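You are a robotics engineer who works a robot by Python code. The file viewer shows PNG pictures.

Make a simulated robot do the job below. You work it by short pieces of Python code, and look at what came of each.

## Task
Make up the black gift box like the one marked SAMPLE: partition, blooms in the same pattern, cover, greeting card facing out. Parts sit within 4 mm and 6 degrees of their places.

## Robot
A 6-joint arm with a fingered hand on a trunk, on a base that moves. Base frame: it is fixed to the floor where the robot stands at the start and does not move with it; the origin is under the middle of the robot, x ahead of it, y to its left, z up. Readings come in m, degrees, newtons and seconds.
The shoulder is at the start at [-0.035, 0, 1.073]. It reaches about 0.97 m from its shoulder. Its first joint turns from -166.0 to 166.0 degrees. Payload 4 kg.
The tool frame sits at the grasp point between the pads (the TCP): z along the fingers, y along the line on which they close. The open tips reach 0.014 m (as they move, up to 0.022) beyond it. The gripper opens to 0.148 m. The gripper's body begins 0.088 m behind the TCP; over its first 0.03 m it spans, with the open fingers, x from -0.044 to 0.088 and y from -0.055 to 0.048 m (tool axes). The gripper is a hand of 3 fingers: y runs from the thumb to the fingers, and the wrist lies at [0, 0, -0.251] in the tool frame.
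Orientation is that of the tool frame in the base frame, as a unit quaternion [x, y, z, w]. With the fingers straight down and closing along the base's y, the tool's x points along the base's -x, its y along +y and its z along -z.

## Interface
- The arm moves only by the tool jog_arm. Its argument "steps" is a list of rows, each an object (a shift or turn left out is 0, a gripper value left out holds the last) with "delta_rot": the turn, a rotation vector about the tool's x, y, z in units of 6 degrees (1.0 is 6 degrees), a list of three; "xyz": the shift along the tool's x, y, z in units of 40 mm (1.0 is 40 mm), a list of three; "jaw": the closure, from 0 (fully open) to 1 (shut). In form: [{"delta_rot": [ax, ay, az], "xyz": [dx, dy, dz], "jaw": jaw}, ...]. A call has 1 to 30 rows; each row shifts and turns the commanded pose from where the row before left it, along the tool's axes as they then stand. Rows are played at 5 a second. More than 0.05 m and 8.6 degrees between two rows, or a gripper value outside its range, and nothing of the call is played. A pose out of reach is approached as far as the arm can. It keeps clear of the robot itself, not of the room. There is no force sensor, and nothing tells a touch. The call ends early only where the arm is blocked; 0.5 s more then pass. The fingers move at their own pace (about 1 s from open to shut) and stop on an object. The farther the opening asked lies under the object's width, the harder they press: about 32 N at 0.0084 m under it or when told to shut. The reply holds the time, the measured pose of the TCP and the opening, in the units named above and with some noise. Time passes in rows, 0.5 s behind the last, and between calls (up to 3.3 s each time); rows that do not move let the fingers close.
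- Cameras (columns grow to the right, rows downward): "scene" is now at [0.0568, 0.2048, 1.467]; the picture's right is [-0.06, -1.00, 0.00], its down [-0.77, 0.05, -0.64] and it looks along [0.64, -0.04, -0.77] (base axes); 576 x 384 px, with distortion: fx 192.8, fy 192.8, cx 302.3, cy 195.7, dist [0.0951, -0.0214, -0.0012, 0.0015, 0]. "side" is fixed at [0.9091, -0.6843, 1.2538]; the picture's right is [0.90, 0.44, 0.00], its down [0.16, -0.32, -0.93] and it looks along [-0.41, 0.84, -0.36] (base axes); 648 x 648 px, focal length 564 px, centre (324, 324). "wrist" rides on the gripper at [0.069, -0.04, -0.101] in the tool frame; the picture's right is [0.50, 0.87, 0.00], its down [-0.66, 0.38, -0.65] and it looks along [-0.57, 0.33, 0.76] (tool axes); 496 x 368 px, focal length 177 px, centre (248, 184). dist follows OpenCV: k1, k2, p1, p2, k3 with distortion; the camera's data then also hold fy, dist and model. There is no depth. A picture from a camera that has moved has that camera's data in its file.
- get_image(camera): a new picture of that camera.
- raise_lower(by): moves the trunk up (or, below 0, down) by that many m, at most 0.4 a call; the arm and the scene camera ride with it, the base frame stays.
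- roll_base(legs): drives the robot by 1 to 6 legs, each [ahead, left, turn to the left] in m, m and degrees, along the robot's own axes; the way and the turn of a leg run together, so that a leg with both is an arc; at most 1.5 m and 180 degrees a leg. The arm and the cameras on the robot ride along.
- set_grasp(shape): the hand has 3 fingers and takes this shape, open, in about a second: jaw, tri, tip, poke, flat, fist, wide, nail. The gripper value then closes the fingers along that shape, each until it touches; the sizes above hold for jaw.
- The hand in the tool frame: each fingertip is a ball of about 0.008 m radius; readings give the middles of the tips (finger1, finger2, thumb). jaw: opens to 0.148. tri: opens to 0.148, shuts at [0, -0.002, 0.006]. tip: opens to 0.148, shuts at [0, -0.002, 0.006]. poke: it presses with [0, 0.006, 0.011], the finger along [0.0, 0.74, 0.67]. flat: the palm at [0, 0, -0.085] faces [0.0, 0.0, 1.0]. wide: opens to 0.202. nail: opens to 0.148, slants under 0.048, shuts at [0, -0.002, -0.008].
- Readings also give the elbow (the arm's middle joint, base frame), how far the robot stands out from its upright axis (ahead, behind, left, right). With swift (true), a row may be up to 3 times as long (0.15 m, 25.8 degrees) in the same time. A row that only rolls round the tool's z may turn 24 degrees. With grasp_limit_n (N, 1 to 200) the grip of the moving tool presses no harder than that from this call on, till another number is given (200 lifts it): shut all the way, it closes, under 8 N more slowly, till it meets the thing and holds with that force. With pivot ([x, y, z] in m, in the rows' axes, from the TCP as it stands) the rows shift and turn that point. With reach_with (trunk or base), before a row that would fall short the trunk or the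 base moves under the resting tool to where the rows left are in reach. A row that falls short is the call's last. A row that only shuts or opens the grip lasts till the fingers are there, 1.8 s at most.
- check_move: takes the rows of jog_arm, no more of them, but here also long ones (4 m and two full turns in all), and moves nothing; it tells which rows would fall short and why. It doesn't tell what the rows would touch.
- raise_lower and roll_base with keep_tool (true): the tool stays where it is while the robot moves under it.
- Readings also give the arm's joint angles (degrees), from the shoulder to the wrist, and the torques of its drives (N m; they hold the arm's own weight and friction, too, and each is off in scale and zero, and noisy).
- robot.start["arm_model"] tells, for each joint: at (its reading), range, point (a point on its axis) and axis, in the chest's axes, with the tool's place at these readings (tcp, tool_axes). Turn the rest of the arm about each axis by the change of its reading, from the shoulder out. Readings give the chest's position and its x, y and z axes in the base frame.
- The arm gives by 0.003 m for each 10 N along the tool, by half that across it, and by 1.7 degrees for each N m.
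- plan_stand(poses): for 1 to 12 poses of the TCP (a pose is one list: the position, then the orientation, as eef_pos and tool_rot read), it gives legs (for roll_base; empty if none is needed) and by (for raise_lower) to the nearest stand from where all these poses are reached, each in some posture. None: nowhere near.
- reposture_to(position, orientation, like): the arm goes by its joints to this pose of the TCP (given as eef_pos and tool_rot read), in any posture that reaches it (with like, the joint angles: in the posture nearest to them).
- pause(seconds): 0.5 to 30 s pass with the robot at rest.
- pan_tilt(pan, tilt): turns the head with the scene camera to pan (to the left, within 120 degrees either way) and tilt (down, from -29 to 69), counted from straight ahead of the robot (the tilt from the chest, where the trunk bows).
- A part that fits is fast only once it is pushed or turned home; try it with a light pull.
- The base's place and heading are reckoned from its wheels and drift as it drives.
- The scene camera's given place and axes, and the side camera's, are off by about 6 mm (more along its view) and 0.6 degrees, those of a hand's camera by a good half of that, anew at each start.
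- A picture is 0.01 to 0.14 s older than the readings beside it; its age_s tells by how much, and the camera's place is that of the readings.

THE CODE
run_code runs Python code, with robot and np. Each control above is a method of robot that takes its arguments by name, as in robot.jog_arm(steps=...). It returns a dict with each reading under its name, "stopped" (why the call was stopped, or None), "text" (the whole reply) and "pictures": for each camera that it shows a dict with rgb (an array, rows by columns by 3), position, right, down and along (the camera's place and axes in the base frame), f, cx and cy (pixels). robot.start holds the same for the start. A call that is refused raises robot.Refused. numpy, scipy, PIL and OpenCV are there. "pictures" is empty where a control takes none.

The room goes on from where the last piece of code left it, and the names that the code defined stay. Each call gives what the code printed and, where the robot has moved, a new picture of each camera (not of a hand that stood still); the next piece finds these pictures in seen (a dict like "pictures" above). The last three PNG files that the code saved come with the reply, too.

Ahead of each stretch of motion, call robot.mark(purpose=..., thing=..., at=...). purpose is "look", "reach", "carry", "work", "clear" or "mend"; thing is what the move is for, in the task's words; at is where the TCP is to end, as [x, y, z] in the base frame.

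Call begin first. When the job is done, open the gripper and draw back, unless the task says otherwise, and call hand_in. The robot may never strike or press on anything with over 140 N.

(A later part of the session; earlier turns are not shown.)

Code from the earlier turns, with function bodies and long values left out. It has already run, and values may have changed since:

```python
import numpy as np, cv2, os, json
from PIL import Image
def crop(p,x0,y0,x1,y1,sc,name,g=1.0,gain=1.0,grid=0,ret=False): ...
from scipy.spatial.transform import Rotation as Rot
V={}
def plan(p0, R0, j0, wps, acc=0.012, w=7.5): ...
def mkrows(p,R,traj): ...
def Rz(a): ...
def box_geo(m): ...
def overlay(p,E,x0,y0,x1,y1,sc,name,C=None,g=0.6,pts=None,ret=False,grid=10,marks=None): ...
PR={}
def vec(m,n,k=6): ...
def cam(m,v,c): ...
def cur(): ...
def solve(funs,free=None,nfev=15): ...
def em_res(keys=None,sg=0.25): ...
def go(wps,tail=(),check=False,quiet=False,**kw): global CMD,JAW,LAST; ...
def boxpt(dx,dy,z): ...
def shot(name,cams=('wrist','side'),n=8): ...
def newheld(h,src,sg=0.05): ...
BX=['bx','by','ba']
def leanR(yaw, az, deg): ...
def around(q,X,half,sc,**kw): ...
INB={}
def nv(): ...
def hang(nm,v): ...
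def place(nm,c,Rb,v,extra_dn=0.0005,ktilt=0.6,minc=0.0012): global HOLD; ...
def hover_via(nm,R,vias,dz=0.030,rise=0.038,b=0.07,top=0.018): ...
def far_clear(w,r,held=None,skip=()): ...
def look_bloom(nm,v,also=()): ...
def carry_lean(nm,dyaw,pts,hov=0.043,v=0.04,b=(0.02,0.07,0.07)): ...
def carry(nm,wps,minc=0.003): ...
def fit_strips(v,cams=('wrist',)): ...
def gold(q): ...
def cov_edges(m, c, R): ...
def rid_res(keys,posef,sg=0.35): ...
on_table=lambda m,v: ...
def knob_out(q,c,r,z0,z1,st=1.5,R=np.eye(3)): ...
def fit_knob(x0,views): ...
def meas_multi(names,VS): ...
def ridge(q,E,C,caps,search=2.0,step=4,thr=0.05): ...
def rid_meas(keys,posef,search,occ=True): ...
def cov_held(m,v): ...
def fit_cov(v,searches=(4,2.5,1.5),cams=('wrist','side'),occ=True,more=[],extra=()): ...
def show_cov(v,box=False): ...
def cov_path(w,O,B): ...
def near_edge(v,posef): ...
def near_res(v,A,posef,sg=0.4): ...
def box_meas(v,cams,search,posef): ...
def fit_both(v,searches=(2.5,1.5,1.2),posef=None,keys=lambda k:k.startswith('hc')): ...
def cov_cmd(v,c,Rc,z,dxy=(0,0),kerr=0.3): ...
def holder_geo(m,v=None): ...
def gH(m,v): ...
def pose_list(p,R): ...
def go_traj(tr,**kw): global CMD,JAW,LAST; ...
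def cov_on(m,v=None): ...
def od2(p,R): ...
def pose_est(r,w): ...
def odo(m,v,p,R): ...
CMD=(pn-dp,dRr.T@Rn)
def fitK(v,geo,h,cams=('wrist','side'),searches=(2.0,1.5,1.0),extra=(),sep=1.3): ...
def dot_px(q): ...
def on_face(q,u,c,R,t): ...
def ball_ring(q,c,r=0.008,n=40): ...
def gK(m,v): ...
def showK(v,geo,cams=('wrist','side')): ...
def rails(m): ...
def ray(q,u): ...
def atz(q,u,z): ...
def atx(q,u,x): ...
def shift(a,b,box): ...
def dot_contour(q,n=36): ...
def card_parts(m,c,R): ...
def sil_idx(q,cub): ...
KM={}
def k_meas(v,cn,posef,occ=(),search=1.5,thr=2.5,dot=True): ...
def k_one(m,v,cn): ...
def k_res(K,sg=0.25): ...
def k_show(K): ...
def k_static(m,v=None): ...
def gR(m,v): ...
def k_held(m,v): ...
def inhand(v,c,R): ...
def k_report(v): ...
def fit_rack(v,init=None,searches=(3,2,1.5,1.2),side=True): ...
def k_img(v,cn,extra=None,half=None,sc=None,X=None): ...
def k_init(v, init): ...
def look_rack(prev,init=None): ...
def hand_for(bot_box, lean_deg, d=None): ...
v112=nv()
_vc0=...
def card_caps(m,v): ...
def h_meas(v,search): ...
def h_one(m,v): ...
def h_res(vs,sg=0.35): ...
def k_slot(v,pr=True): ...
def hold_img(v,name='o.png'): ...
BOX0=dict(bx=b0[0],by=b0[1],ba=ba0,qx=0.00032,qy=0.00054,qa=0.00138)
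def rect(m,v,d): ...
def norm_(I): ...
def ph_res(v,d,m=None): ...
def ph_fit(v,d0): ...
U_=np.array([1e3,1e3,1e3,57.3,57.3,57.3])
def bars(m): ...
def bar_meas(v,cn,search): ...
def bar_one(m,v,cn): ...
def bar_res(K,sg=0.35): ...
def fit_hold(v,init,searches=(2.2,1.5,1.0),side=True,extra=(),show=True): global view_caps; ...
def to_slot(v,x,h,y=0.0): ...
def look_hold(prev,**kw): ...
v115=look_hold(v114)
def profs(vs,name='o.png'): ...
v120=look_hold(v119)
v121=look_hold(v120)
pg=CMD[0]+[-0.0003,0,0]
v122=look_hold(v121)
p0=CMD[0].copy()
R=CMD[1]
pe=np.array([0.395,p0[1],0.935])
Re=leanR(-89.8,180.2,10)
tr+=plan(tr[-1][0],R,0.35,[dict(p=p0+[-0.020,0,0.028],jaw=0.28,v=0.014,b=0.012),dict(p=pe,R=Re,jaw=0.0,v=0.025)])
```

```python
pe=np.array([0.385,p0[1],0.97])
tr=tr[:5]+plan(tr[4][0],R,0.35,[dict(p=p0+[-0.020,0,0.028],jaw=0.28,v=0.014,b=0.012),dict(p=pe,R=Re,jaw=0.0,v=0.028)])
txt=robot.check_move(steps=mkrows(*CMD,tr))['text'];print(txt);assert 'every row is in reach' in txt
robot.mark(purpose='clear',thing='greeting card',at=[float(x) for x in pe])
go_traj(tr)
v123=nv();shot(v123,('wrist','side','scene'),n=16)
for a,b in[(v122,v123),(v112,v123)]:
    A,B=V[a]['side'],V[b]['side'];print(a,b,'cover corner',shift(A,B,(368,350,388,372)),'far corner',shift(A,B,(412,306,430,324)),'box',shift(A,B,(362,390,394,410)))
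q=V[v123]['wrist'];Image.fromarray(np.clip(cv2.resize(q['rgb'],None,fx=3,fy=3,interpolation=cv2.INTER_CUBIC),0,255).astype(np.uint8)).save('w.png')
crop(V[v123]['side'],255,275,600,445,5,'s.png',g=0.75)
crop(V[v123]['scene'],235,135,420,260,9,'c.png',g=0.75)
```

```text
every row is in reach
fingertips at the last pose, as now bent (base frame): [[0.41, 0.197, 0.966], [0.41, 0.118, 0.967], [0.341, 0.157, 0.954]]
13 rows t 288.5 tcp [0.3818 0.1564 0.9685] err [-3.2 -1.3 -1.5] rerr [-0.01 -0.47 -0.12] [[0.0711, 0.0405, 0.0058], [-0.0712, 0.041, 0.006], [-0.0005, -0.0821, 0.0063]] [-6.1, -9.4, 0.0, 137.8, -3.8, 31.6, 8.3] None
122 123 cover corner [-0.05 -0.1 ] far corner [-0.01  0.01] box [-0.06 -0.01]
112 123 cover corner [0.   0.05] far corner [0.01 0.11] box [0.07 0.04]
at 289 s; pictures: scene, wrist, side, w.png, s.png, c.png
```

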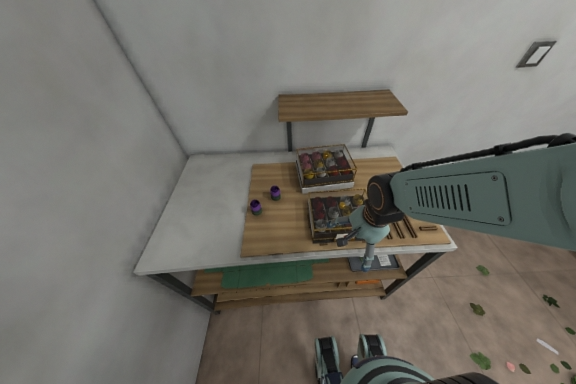

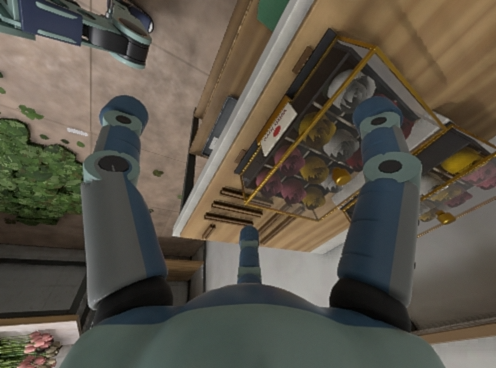

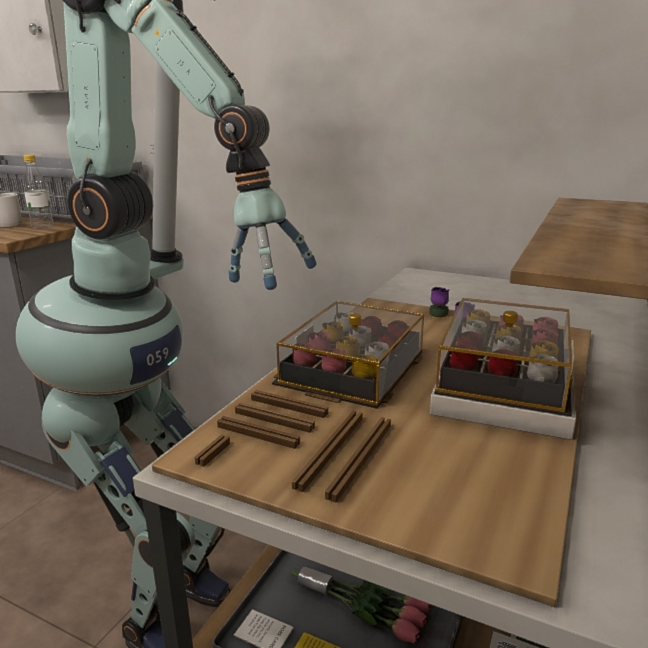

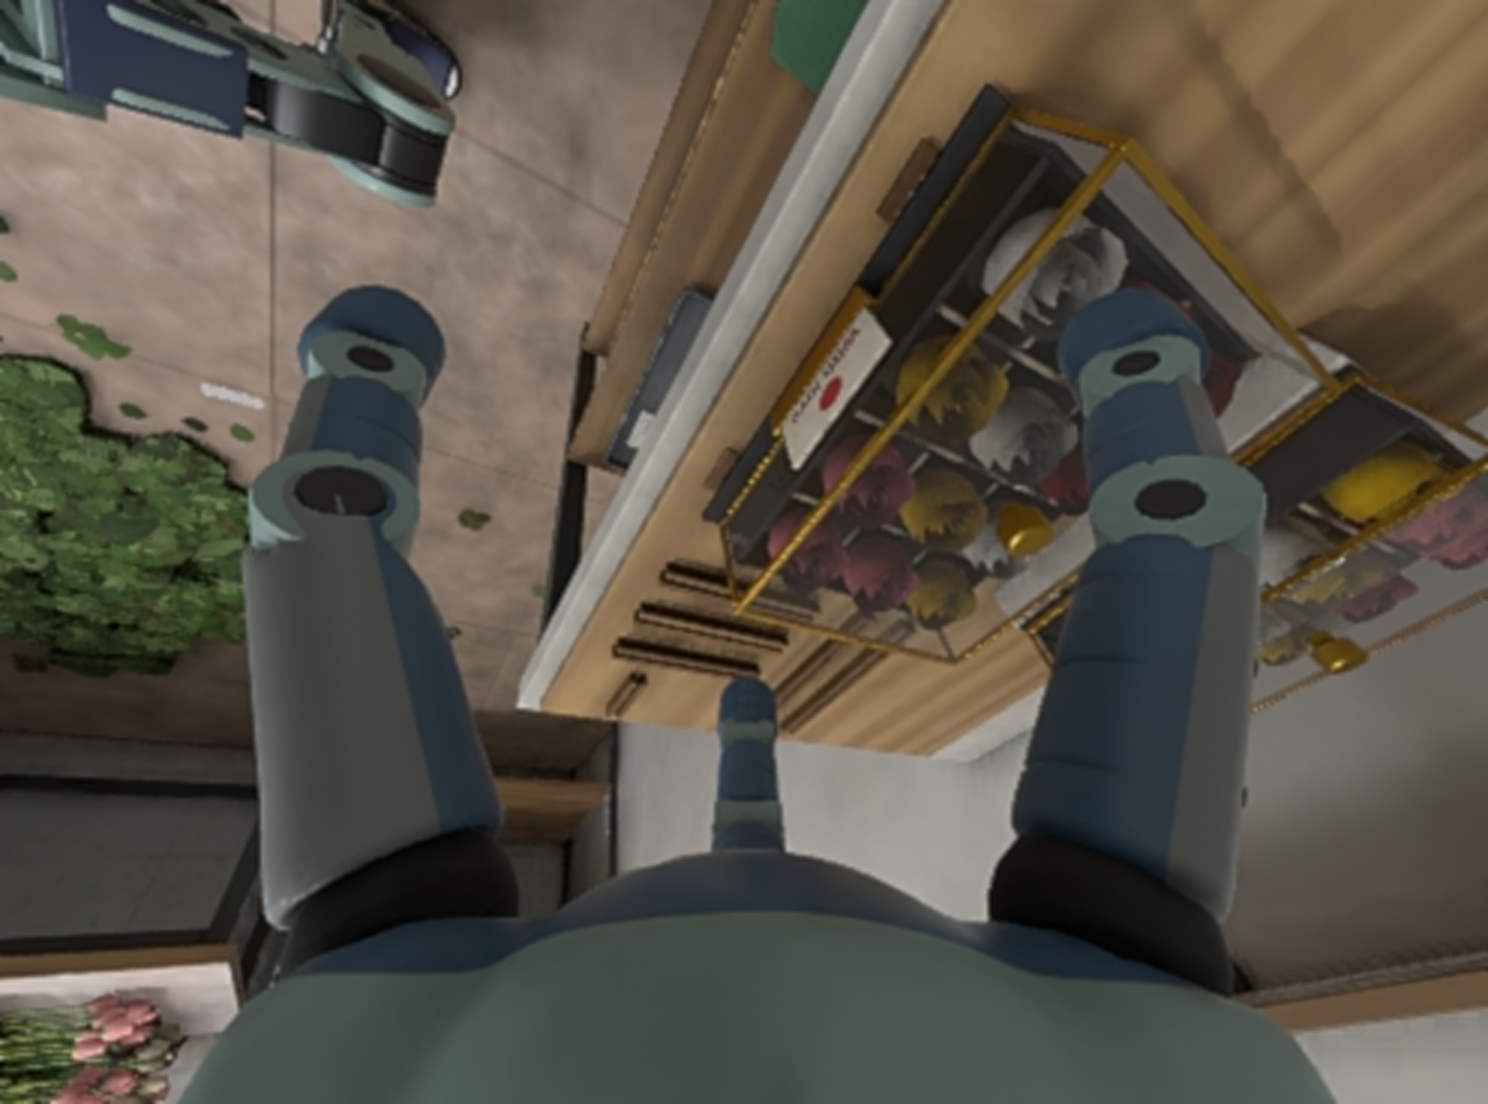

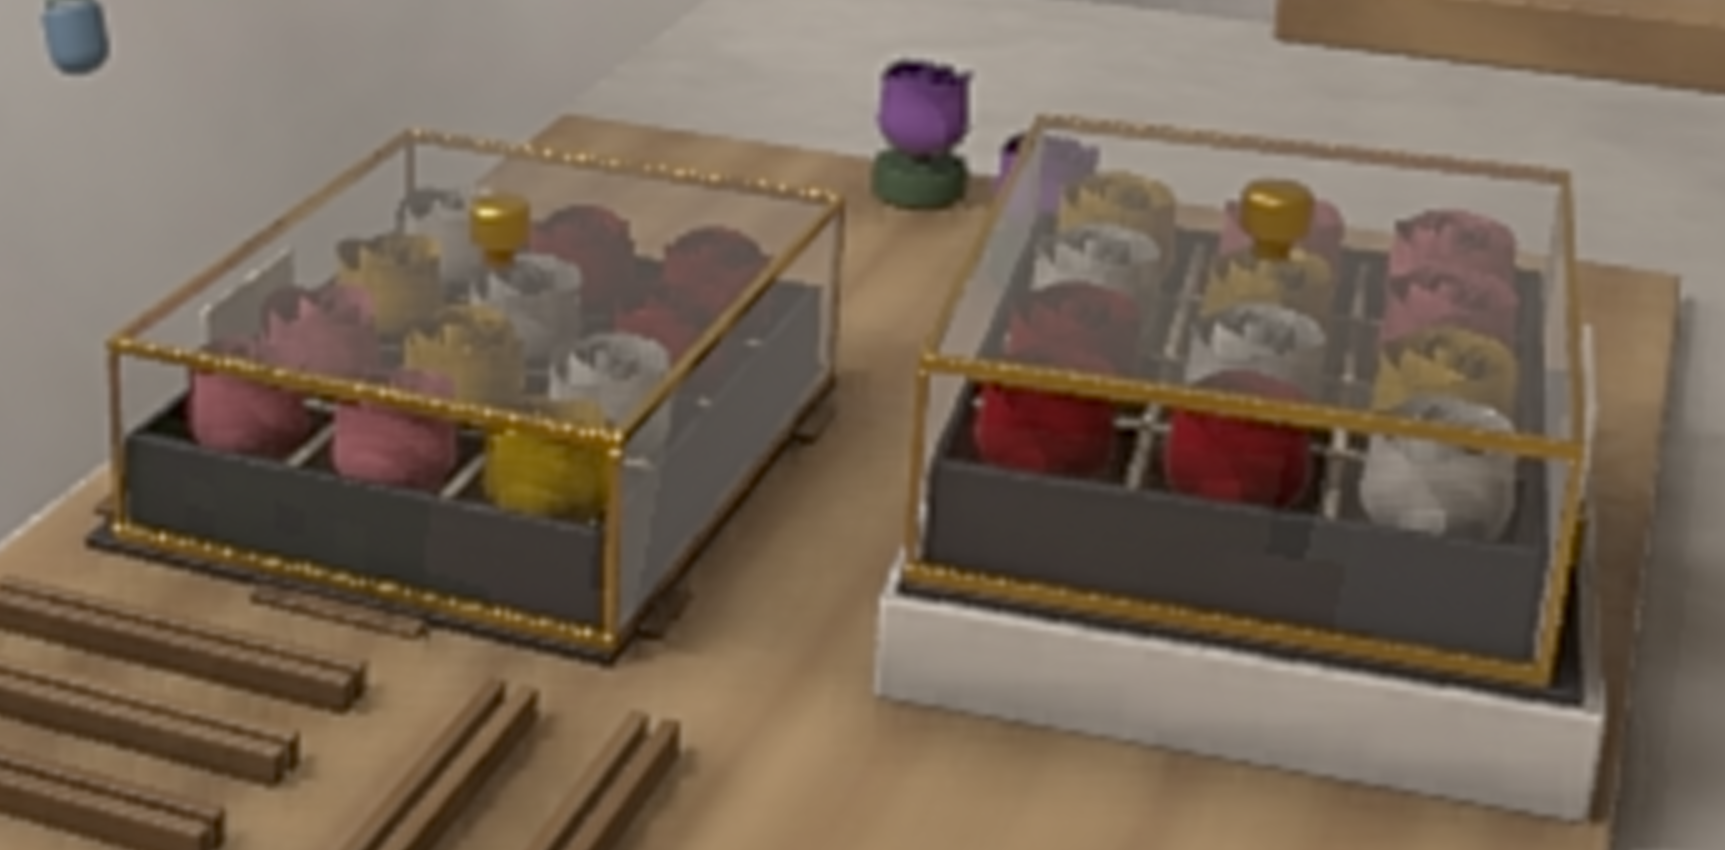

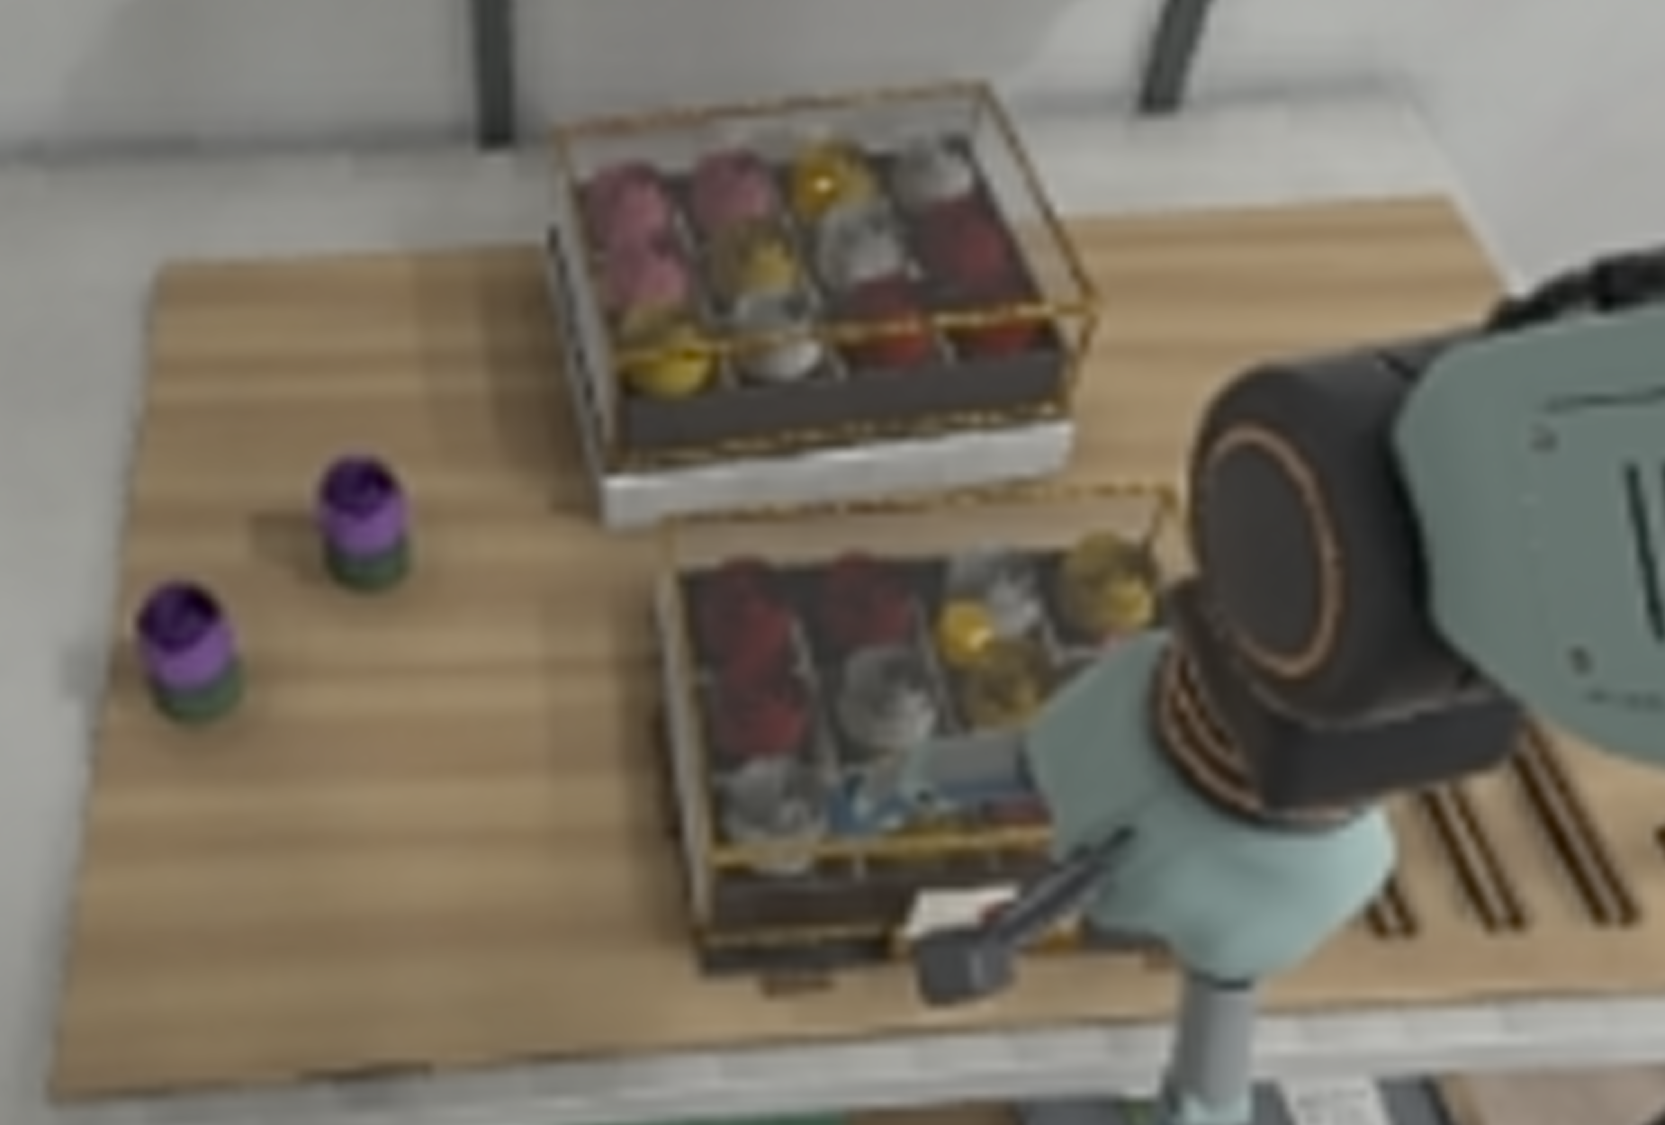

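```python
m=cur();cw_,Rw_=k_held(m,v122)
for i,val in enumerate([-0.001,-0.001,0.001,0,0,0]): PR['v%s_%d'%(v123,i)][0]=val
newheld('kk',inhand(v123,cw_,Rw_),0.02)
for i in range(6): PR['v%s_%d'%(v123,i)][2]=0.002 if i<3 else 0.004
K=[(v123,'wrist'),(v123,'side')]
for k in BOX0: PR[k][1]=BOX0[k];PR[k][2]=0.001 if k[1]!='a' else 0.006
for s_ in(2.2,1.5,1.0):
    m=cur();newheld('kk',inhand(v123,cw_,Rw_),0.02)
    rid_meas(K,cov_on,s_);box_meas(v123,('wrist','side'),min(s_,1.5),cov_on);h_meas(v123,min(s_,1.5))
    solve([rid_res(K,cov_on),em_res(K,0.35),h_res([v123],0.3)],free=lambda k:k.startswith('v%s_'%v123) or k in BOX0,nfev=8)
m=cur();print('box',[round(float(m[k]),4) for k in BX],'cover offset mm/deg',np.round([m['qx']*1e3,m['qy']*1e3,m['qa']*57.3],2),'dv',np.round(vec(m,'v%s_'%v123)*U_,2))
# the card: bottom in the slot, free lean / roll / yaw / height
for k,val,sg in(('F_x',0.0004,0.0004),('F_y',-0.0005,0.002),('F_z',-0.0152,0.002),('F_l',-0.04,0.06),('F_r',0,0.02),('F_a',0,0.01)): PR[k]=[val,val,sg]
def k_fin(m,v=None):
    RB=Rz(m['ba']);R=RB@Rz(np.pi/2)@Rot.from_euler('xyz',[m['F_l'],m['F_r'],m['F_a']]).as_matrix()
    b=np.array([m['bx'],m['by'],0])+RB@[m['H_hx']+m['F_x'],m['H_hy']+m['F_y'],m['H_hz']+m['F_z']];return b+R[:,2]*m['kh'],R
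for s_ in(2.0,1.3,1.0):
    m=cur();k_meas(v123,'wrist',k_fin,holder_geo(m)[0],search=s_,dot=False)
    view_caps=lambda m,v,c:_vc0(m,v,c)+[(a,b,0.003) for a,b in cov_edges(m,*cov_on(m))]+[(b+[0,0,0.018],b+[0,0,0.040],0.022) for b in INB.values()]
    try: k_meas(v123,'side',k_fin,box_geo(m)[0],search=min(s_,1.3),thr=2)
    finally: view_caps=_vc0
    sd=solve([k_res(K,0.3)],free=lambda k:k.startswith('F_'),nfev=10)
k_show(K);m=cur();print({k:(round(m[k]*(1e3 if k[2] in'xyz' else 57.3),2),round(sd[k]*(1e3 if k[2] in'xyz' else 57.3),2)) for k in sd})
cub,Ek=card_parts(m,*k_fin(m));Ch,Eh=holder_geo(m);X=boxpt(m['H_hx'],0,0.845)
a=around(cam(m,v123,'wrist'),X,36,12,E=Ek+Eh,C=Ch+[cub],pts=KM[(v123,'wrist')][1][:,2:4]);b=around(cam(m,v123,'side'),X+[0,0,0.008],27,16,E=Ek+cov_edges(m,*cov_on(m)),C=[cub],pts=KM[(v123,'side')][1][:,2:4])
Image.fromarray(np.hstack([a,b])).save('o.png')
overlay(cam(m,v123,'side'),cov_edges(m,*cov_on(m))+box_geo(m)[1],262,290,440,415,9,'o2.png',g=0.7)
```

```text
box [0.5456, 0.1544, 0.0017] cover offset mm/deg [ 1.44  0.21 -0.2 ] dv [ 1.23 -1.3   1.21 -0.12  0.7   0.06]
123 wrist {1: (25, -0.08), 9: (5, -0.15), 10: (6, 0.11)} 
123 side {1: (9, -0.4), 3: (7, 0.24), 8: (2, 0.05), 9: (2, 0.73), 10: (3, 0.17)} 
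{'F_x': (np.float64(0.33), np.float64(0.38)), 'F_y': (np.float64(0.42), np.float64(0.36)), 'F_z': (np.float64(-15.35), np.float64(0.29)), 'F_l': (np.float64(-2.4), np.float64(0.5)), 'F_r': (np.float64(0.07), np.float64(0.55)), 'F_a': (np.float64(0.16), np.float64(0.28))}
at 289 s; pictures: o.png, o2.png
```

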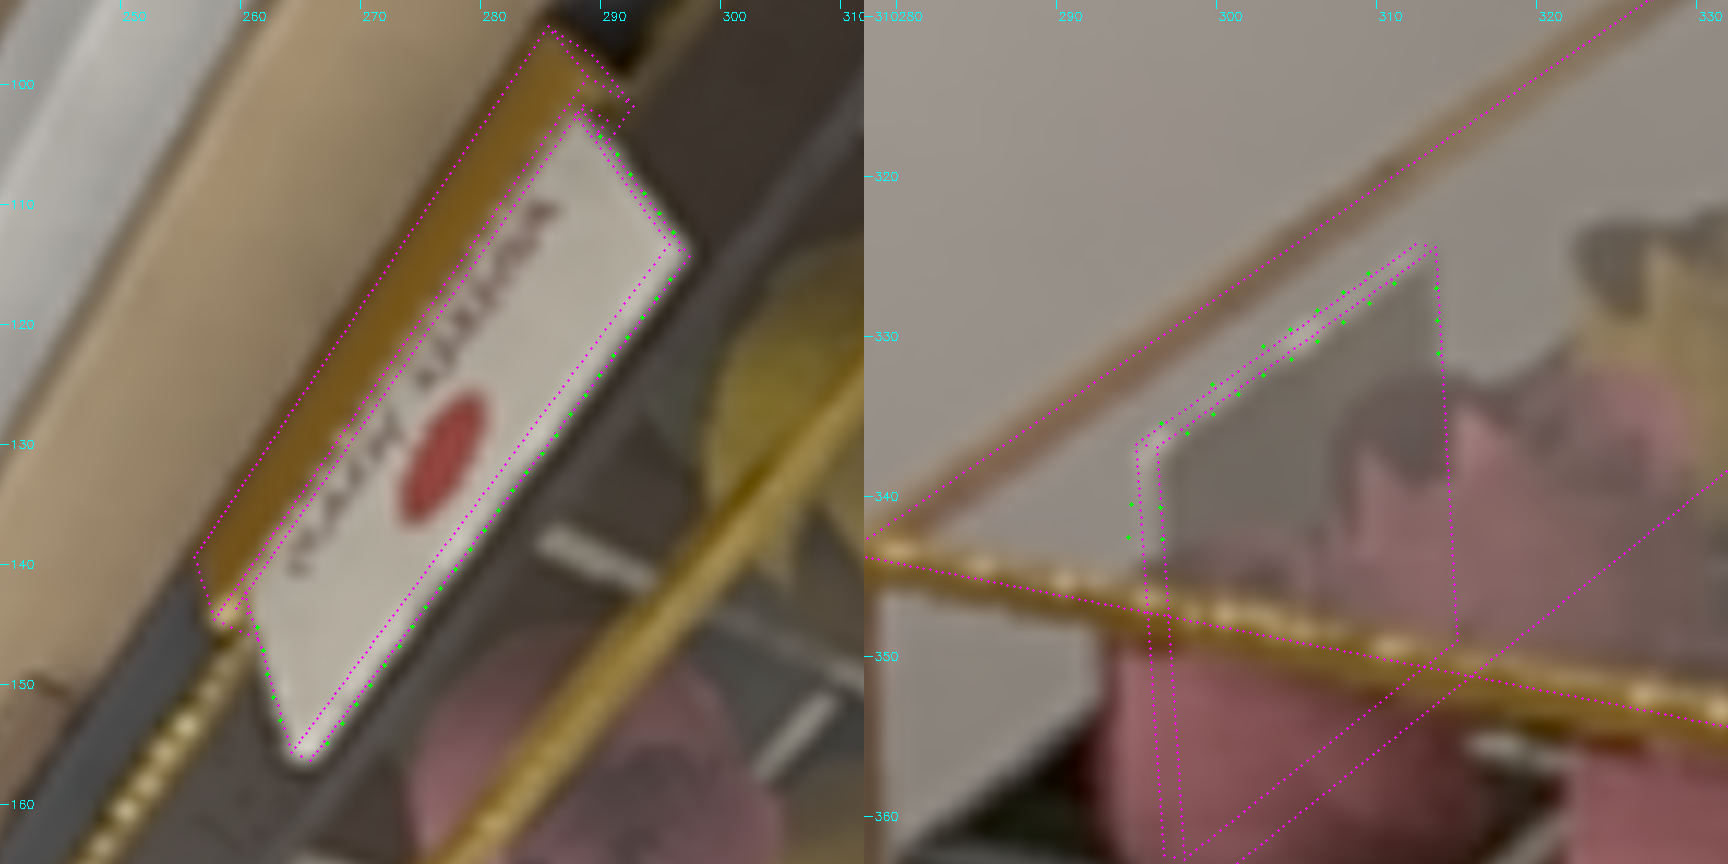

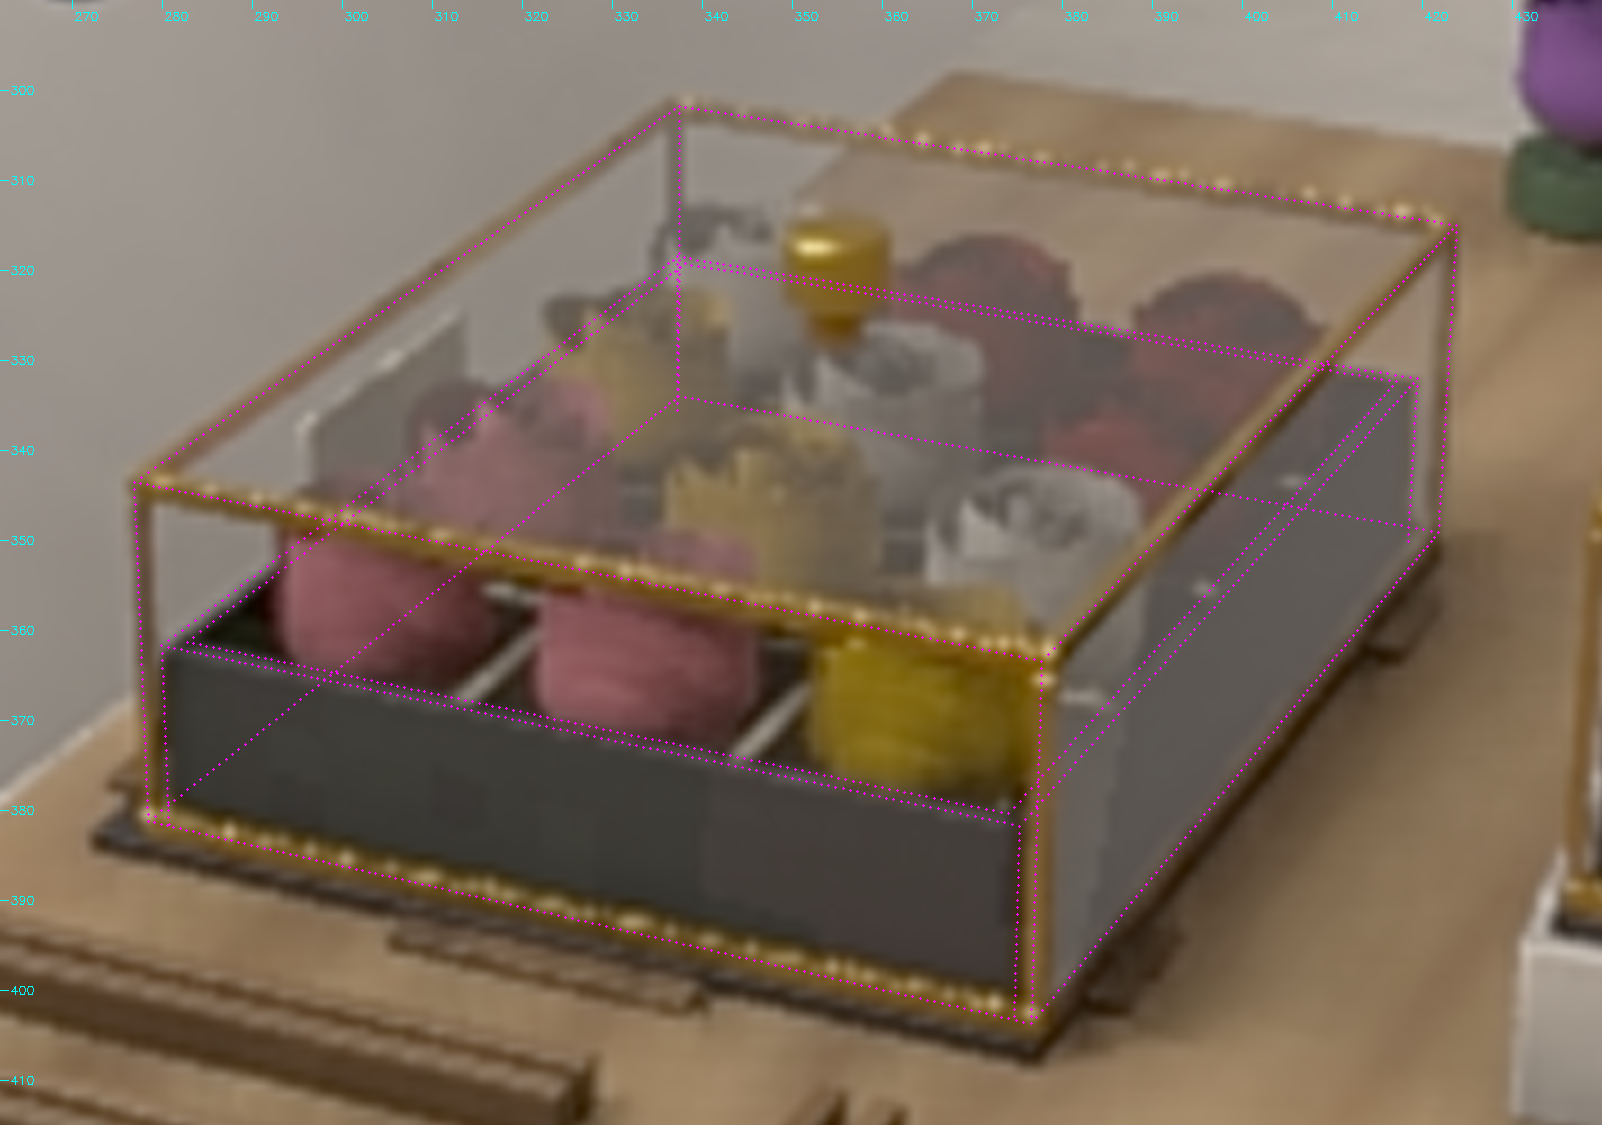

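Request:
hand_in()

```text
Handed in.
```

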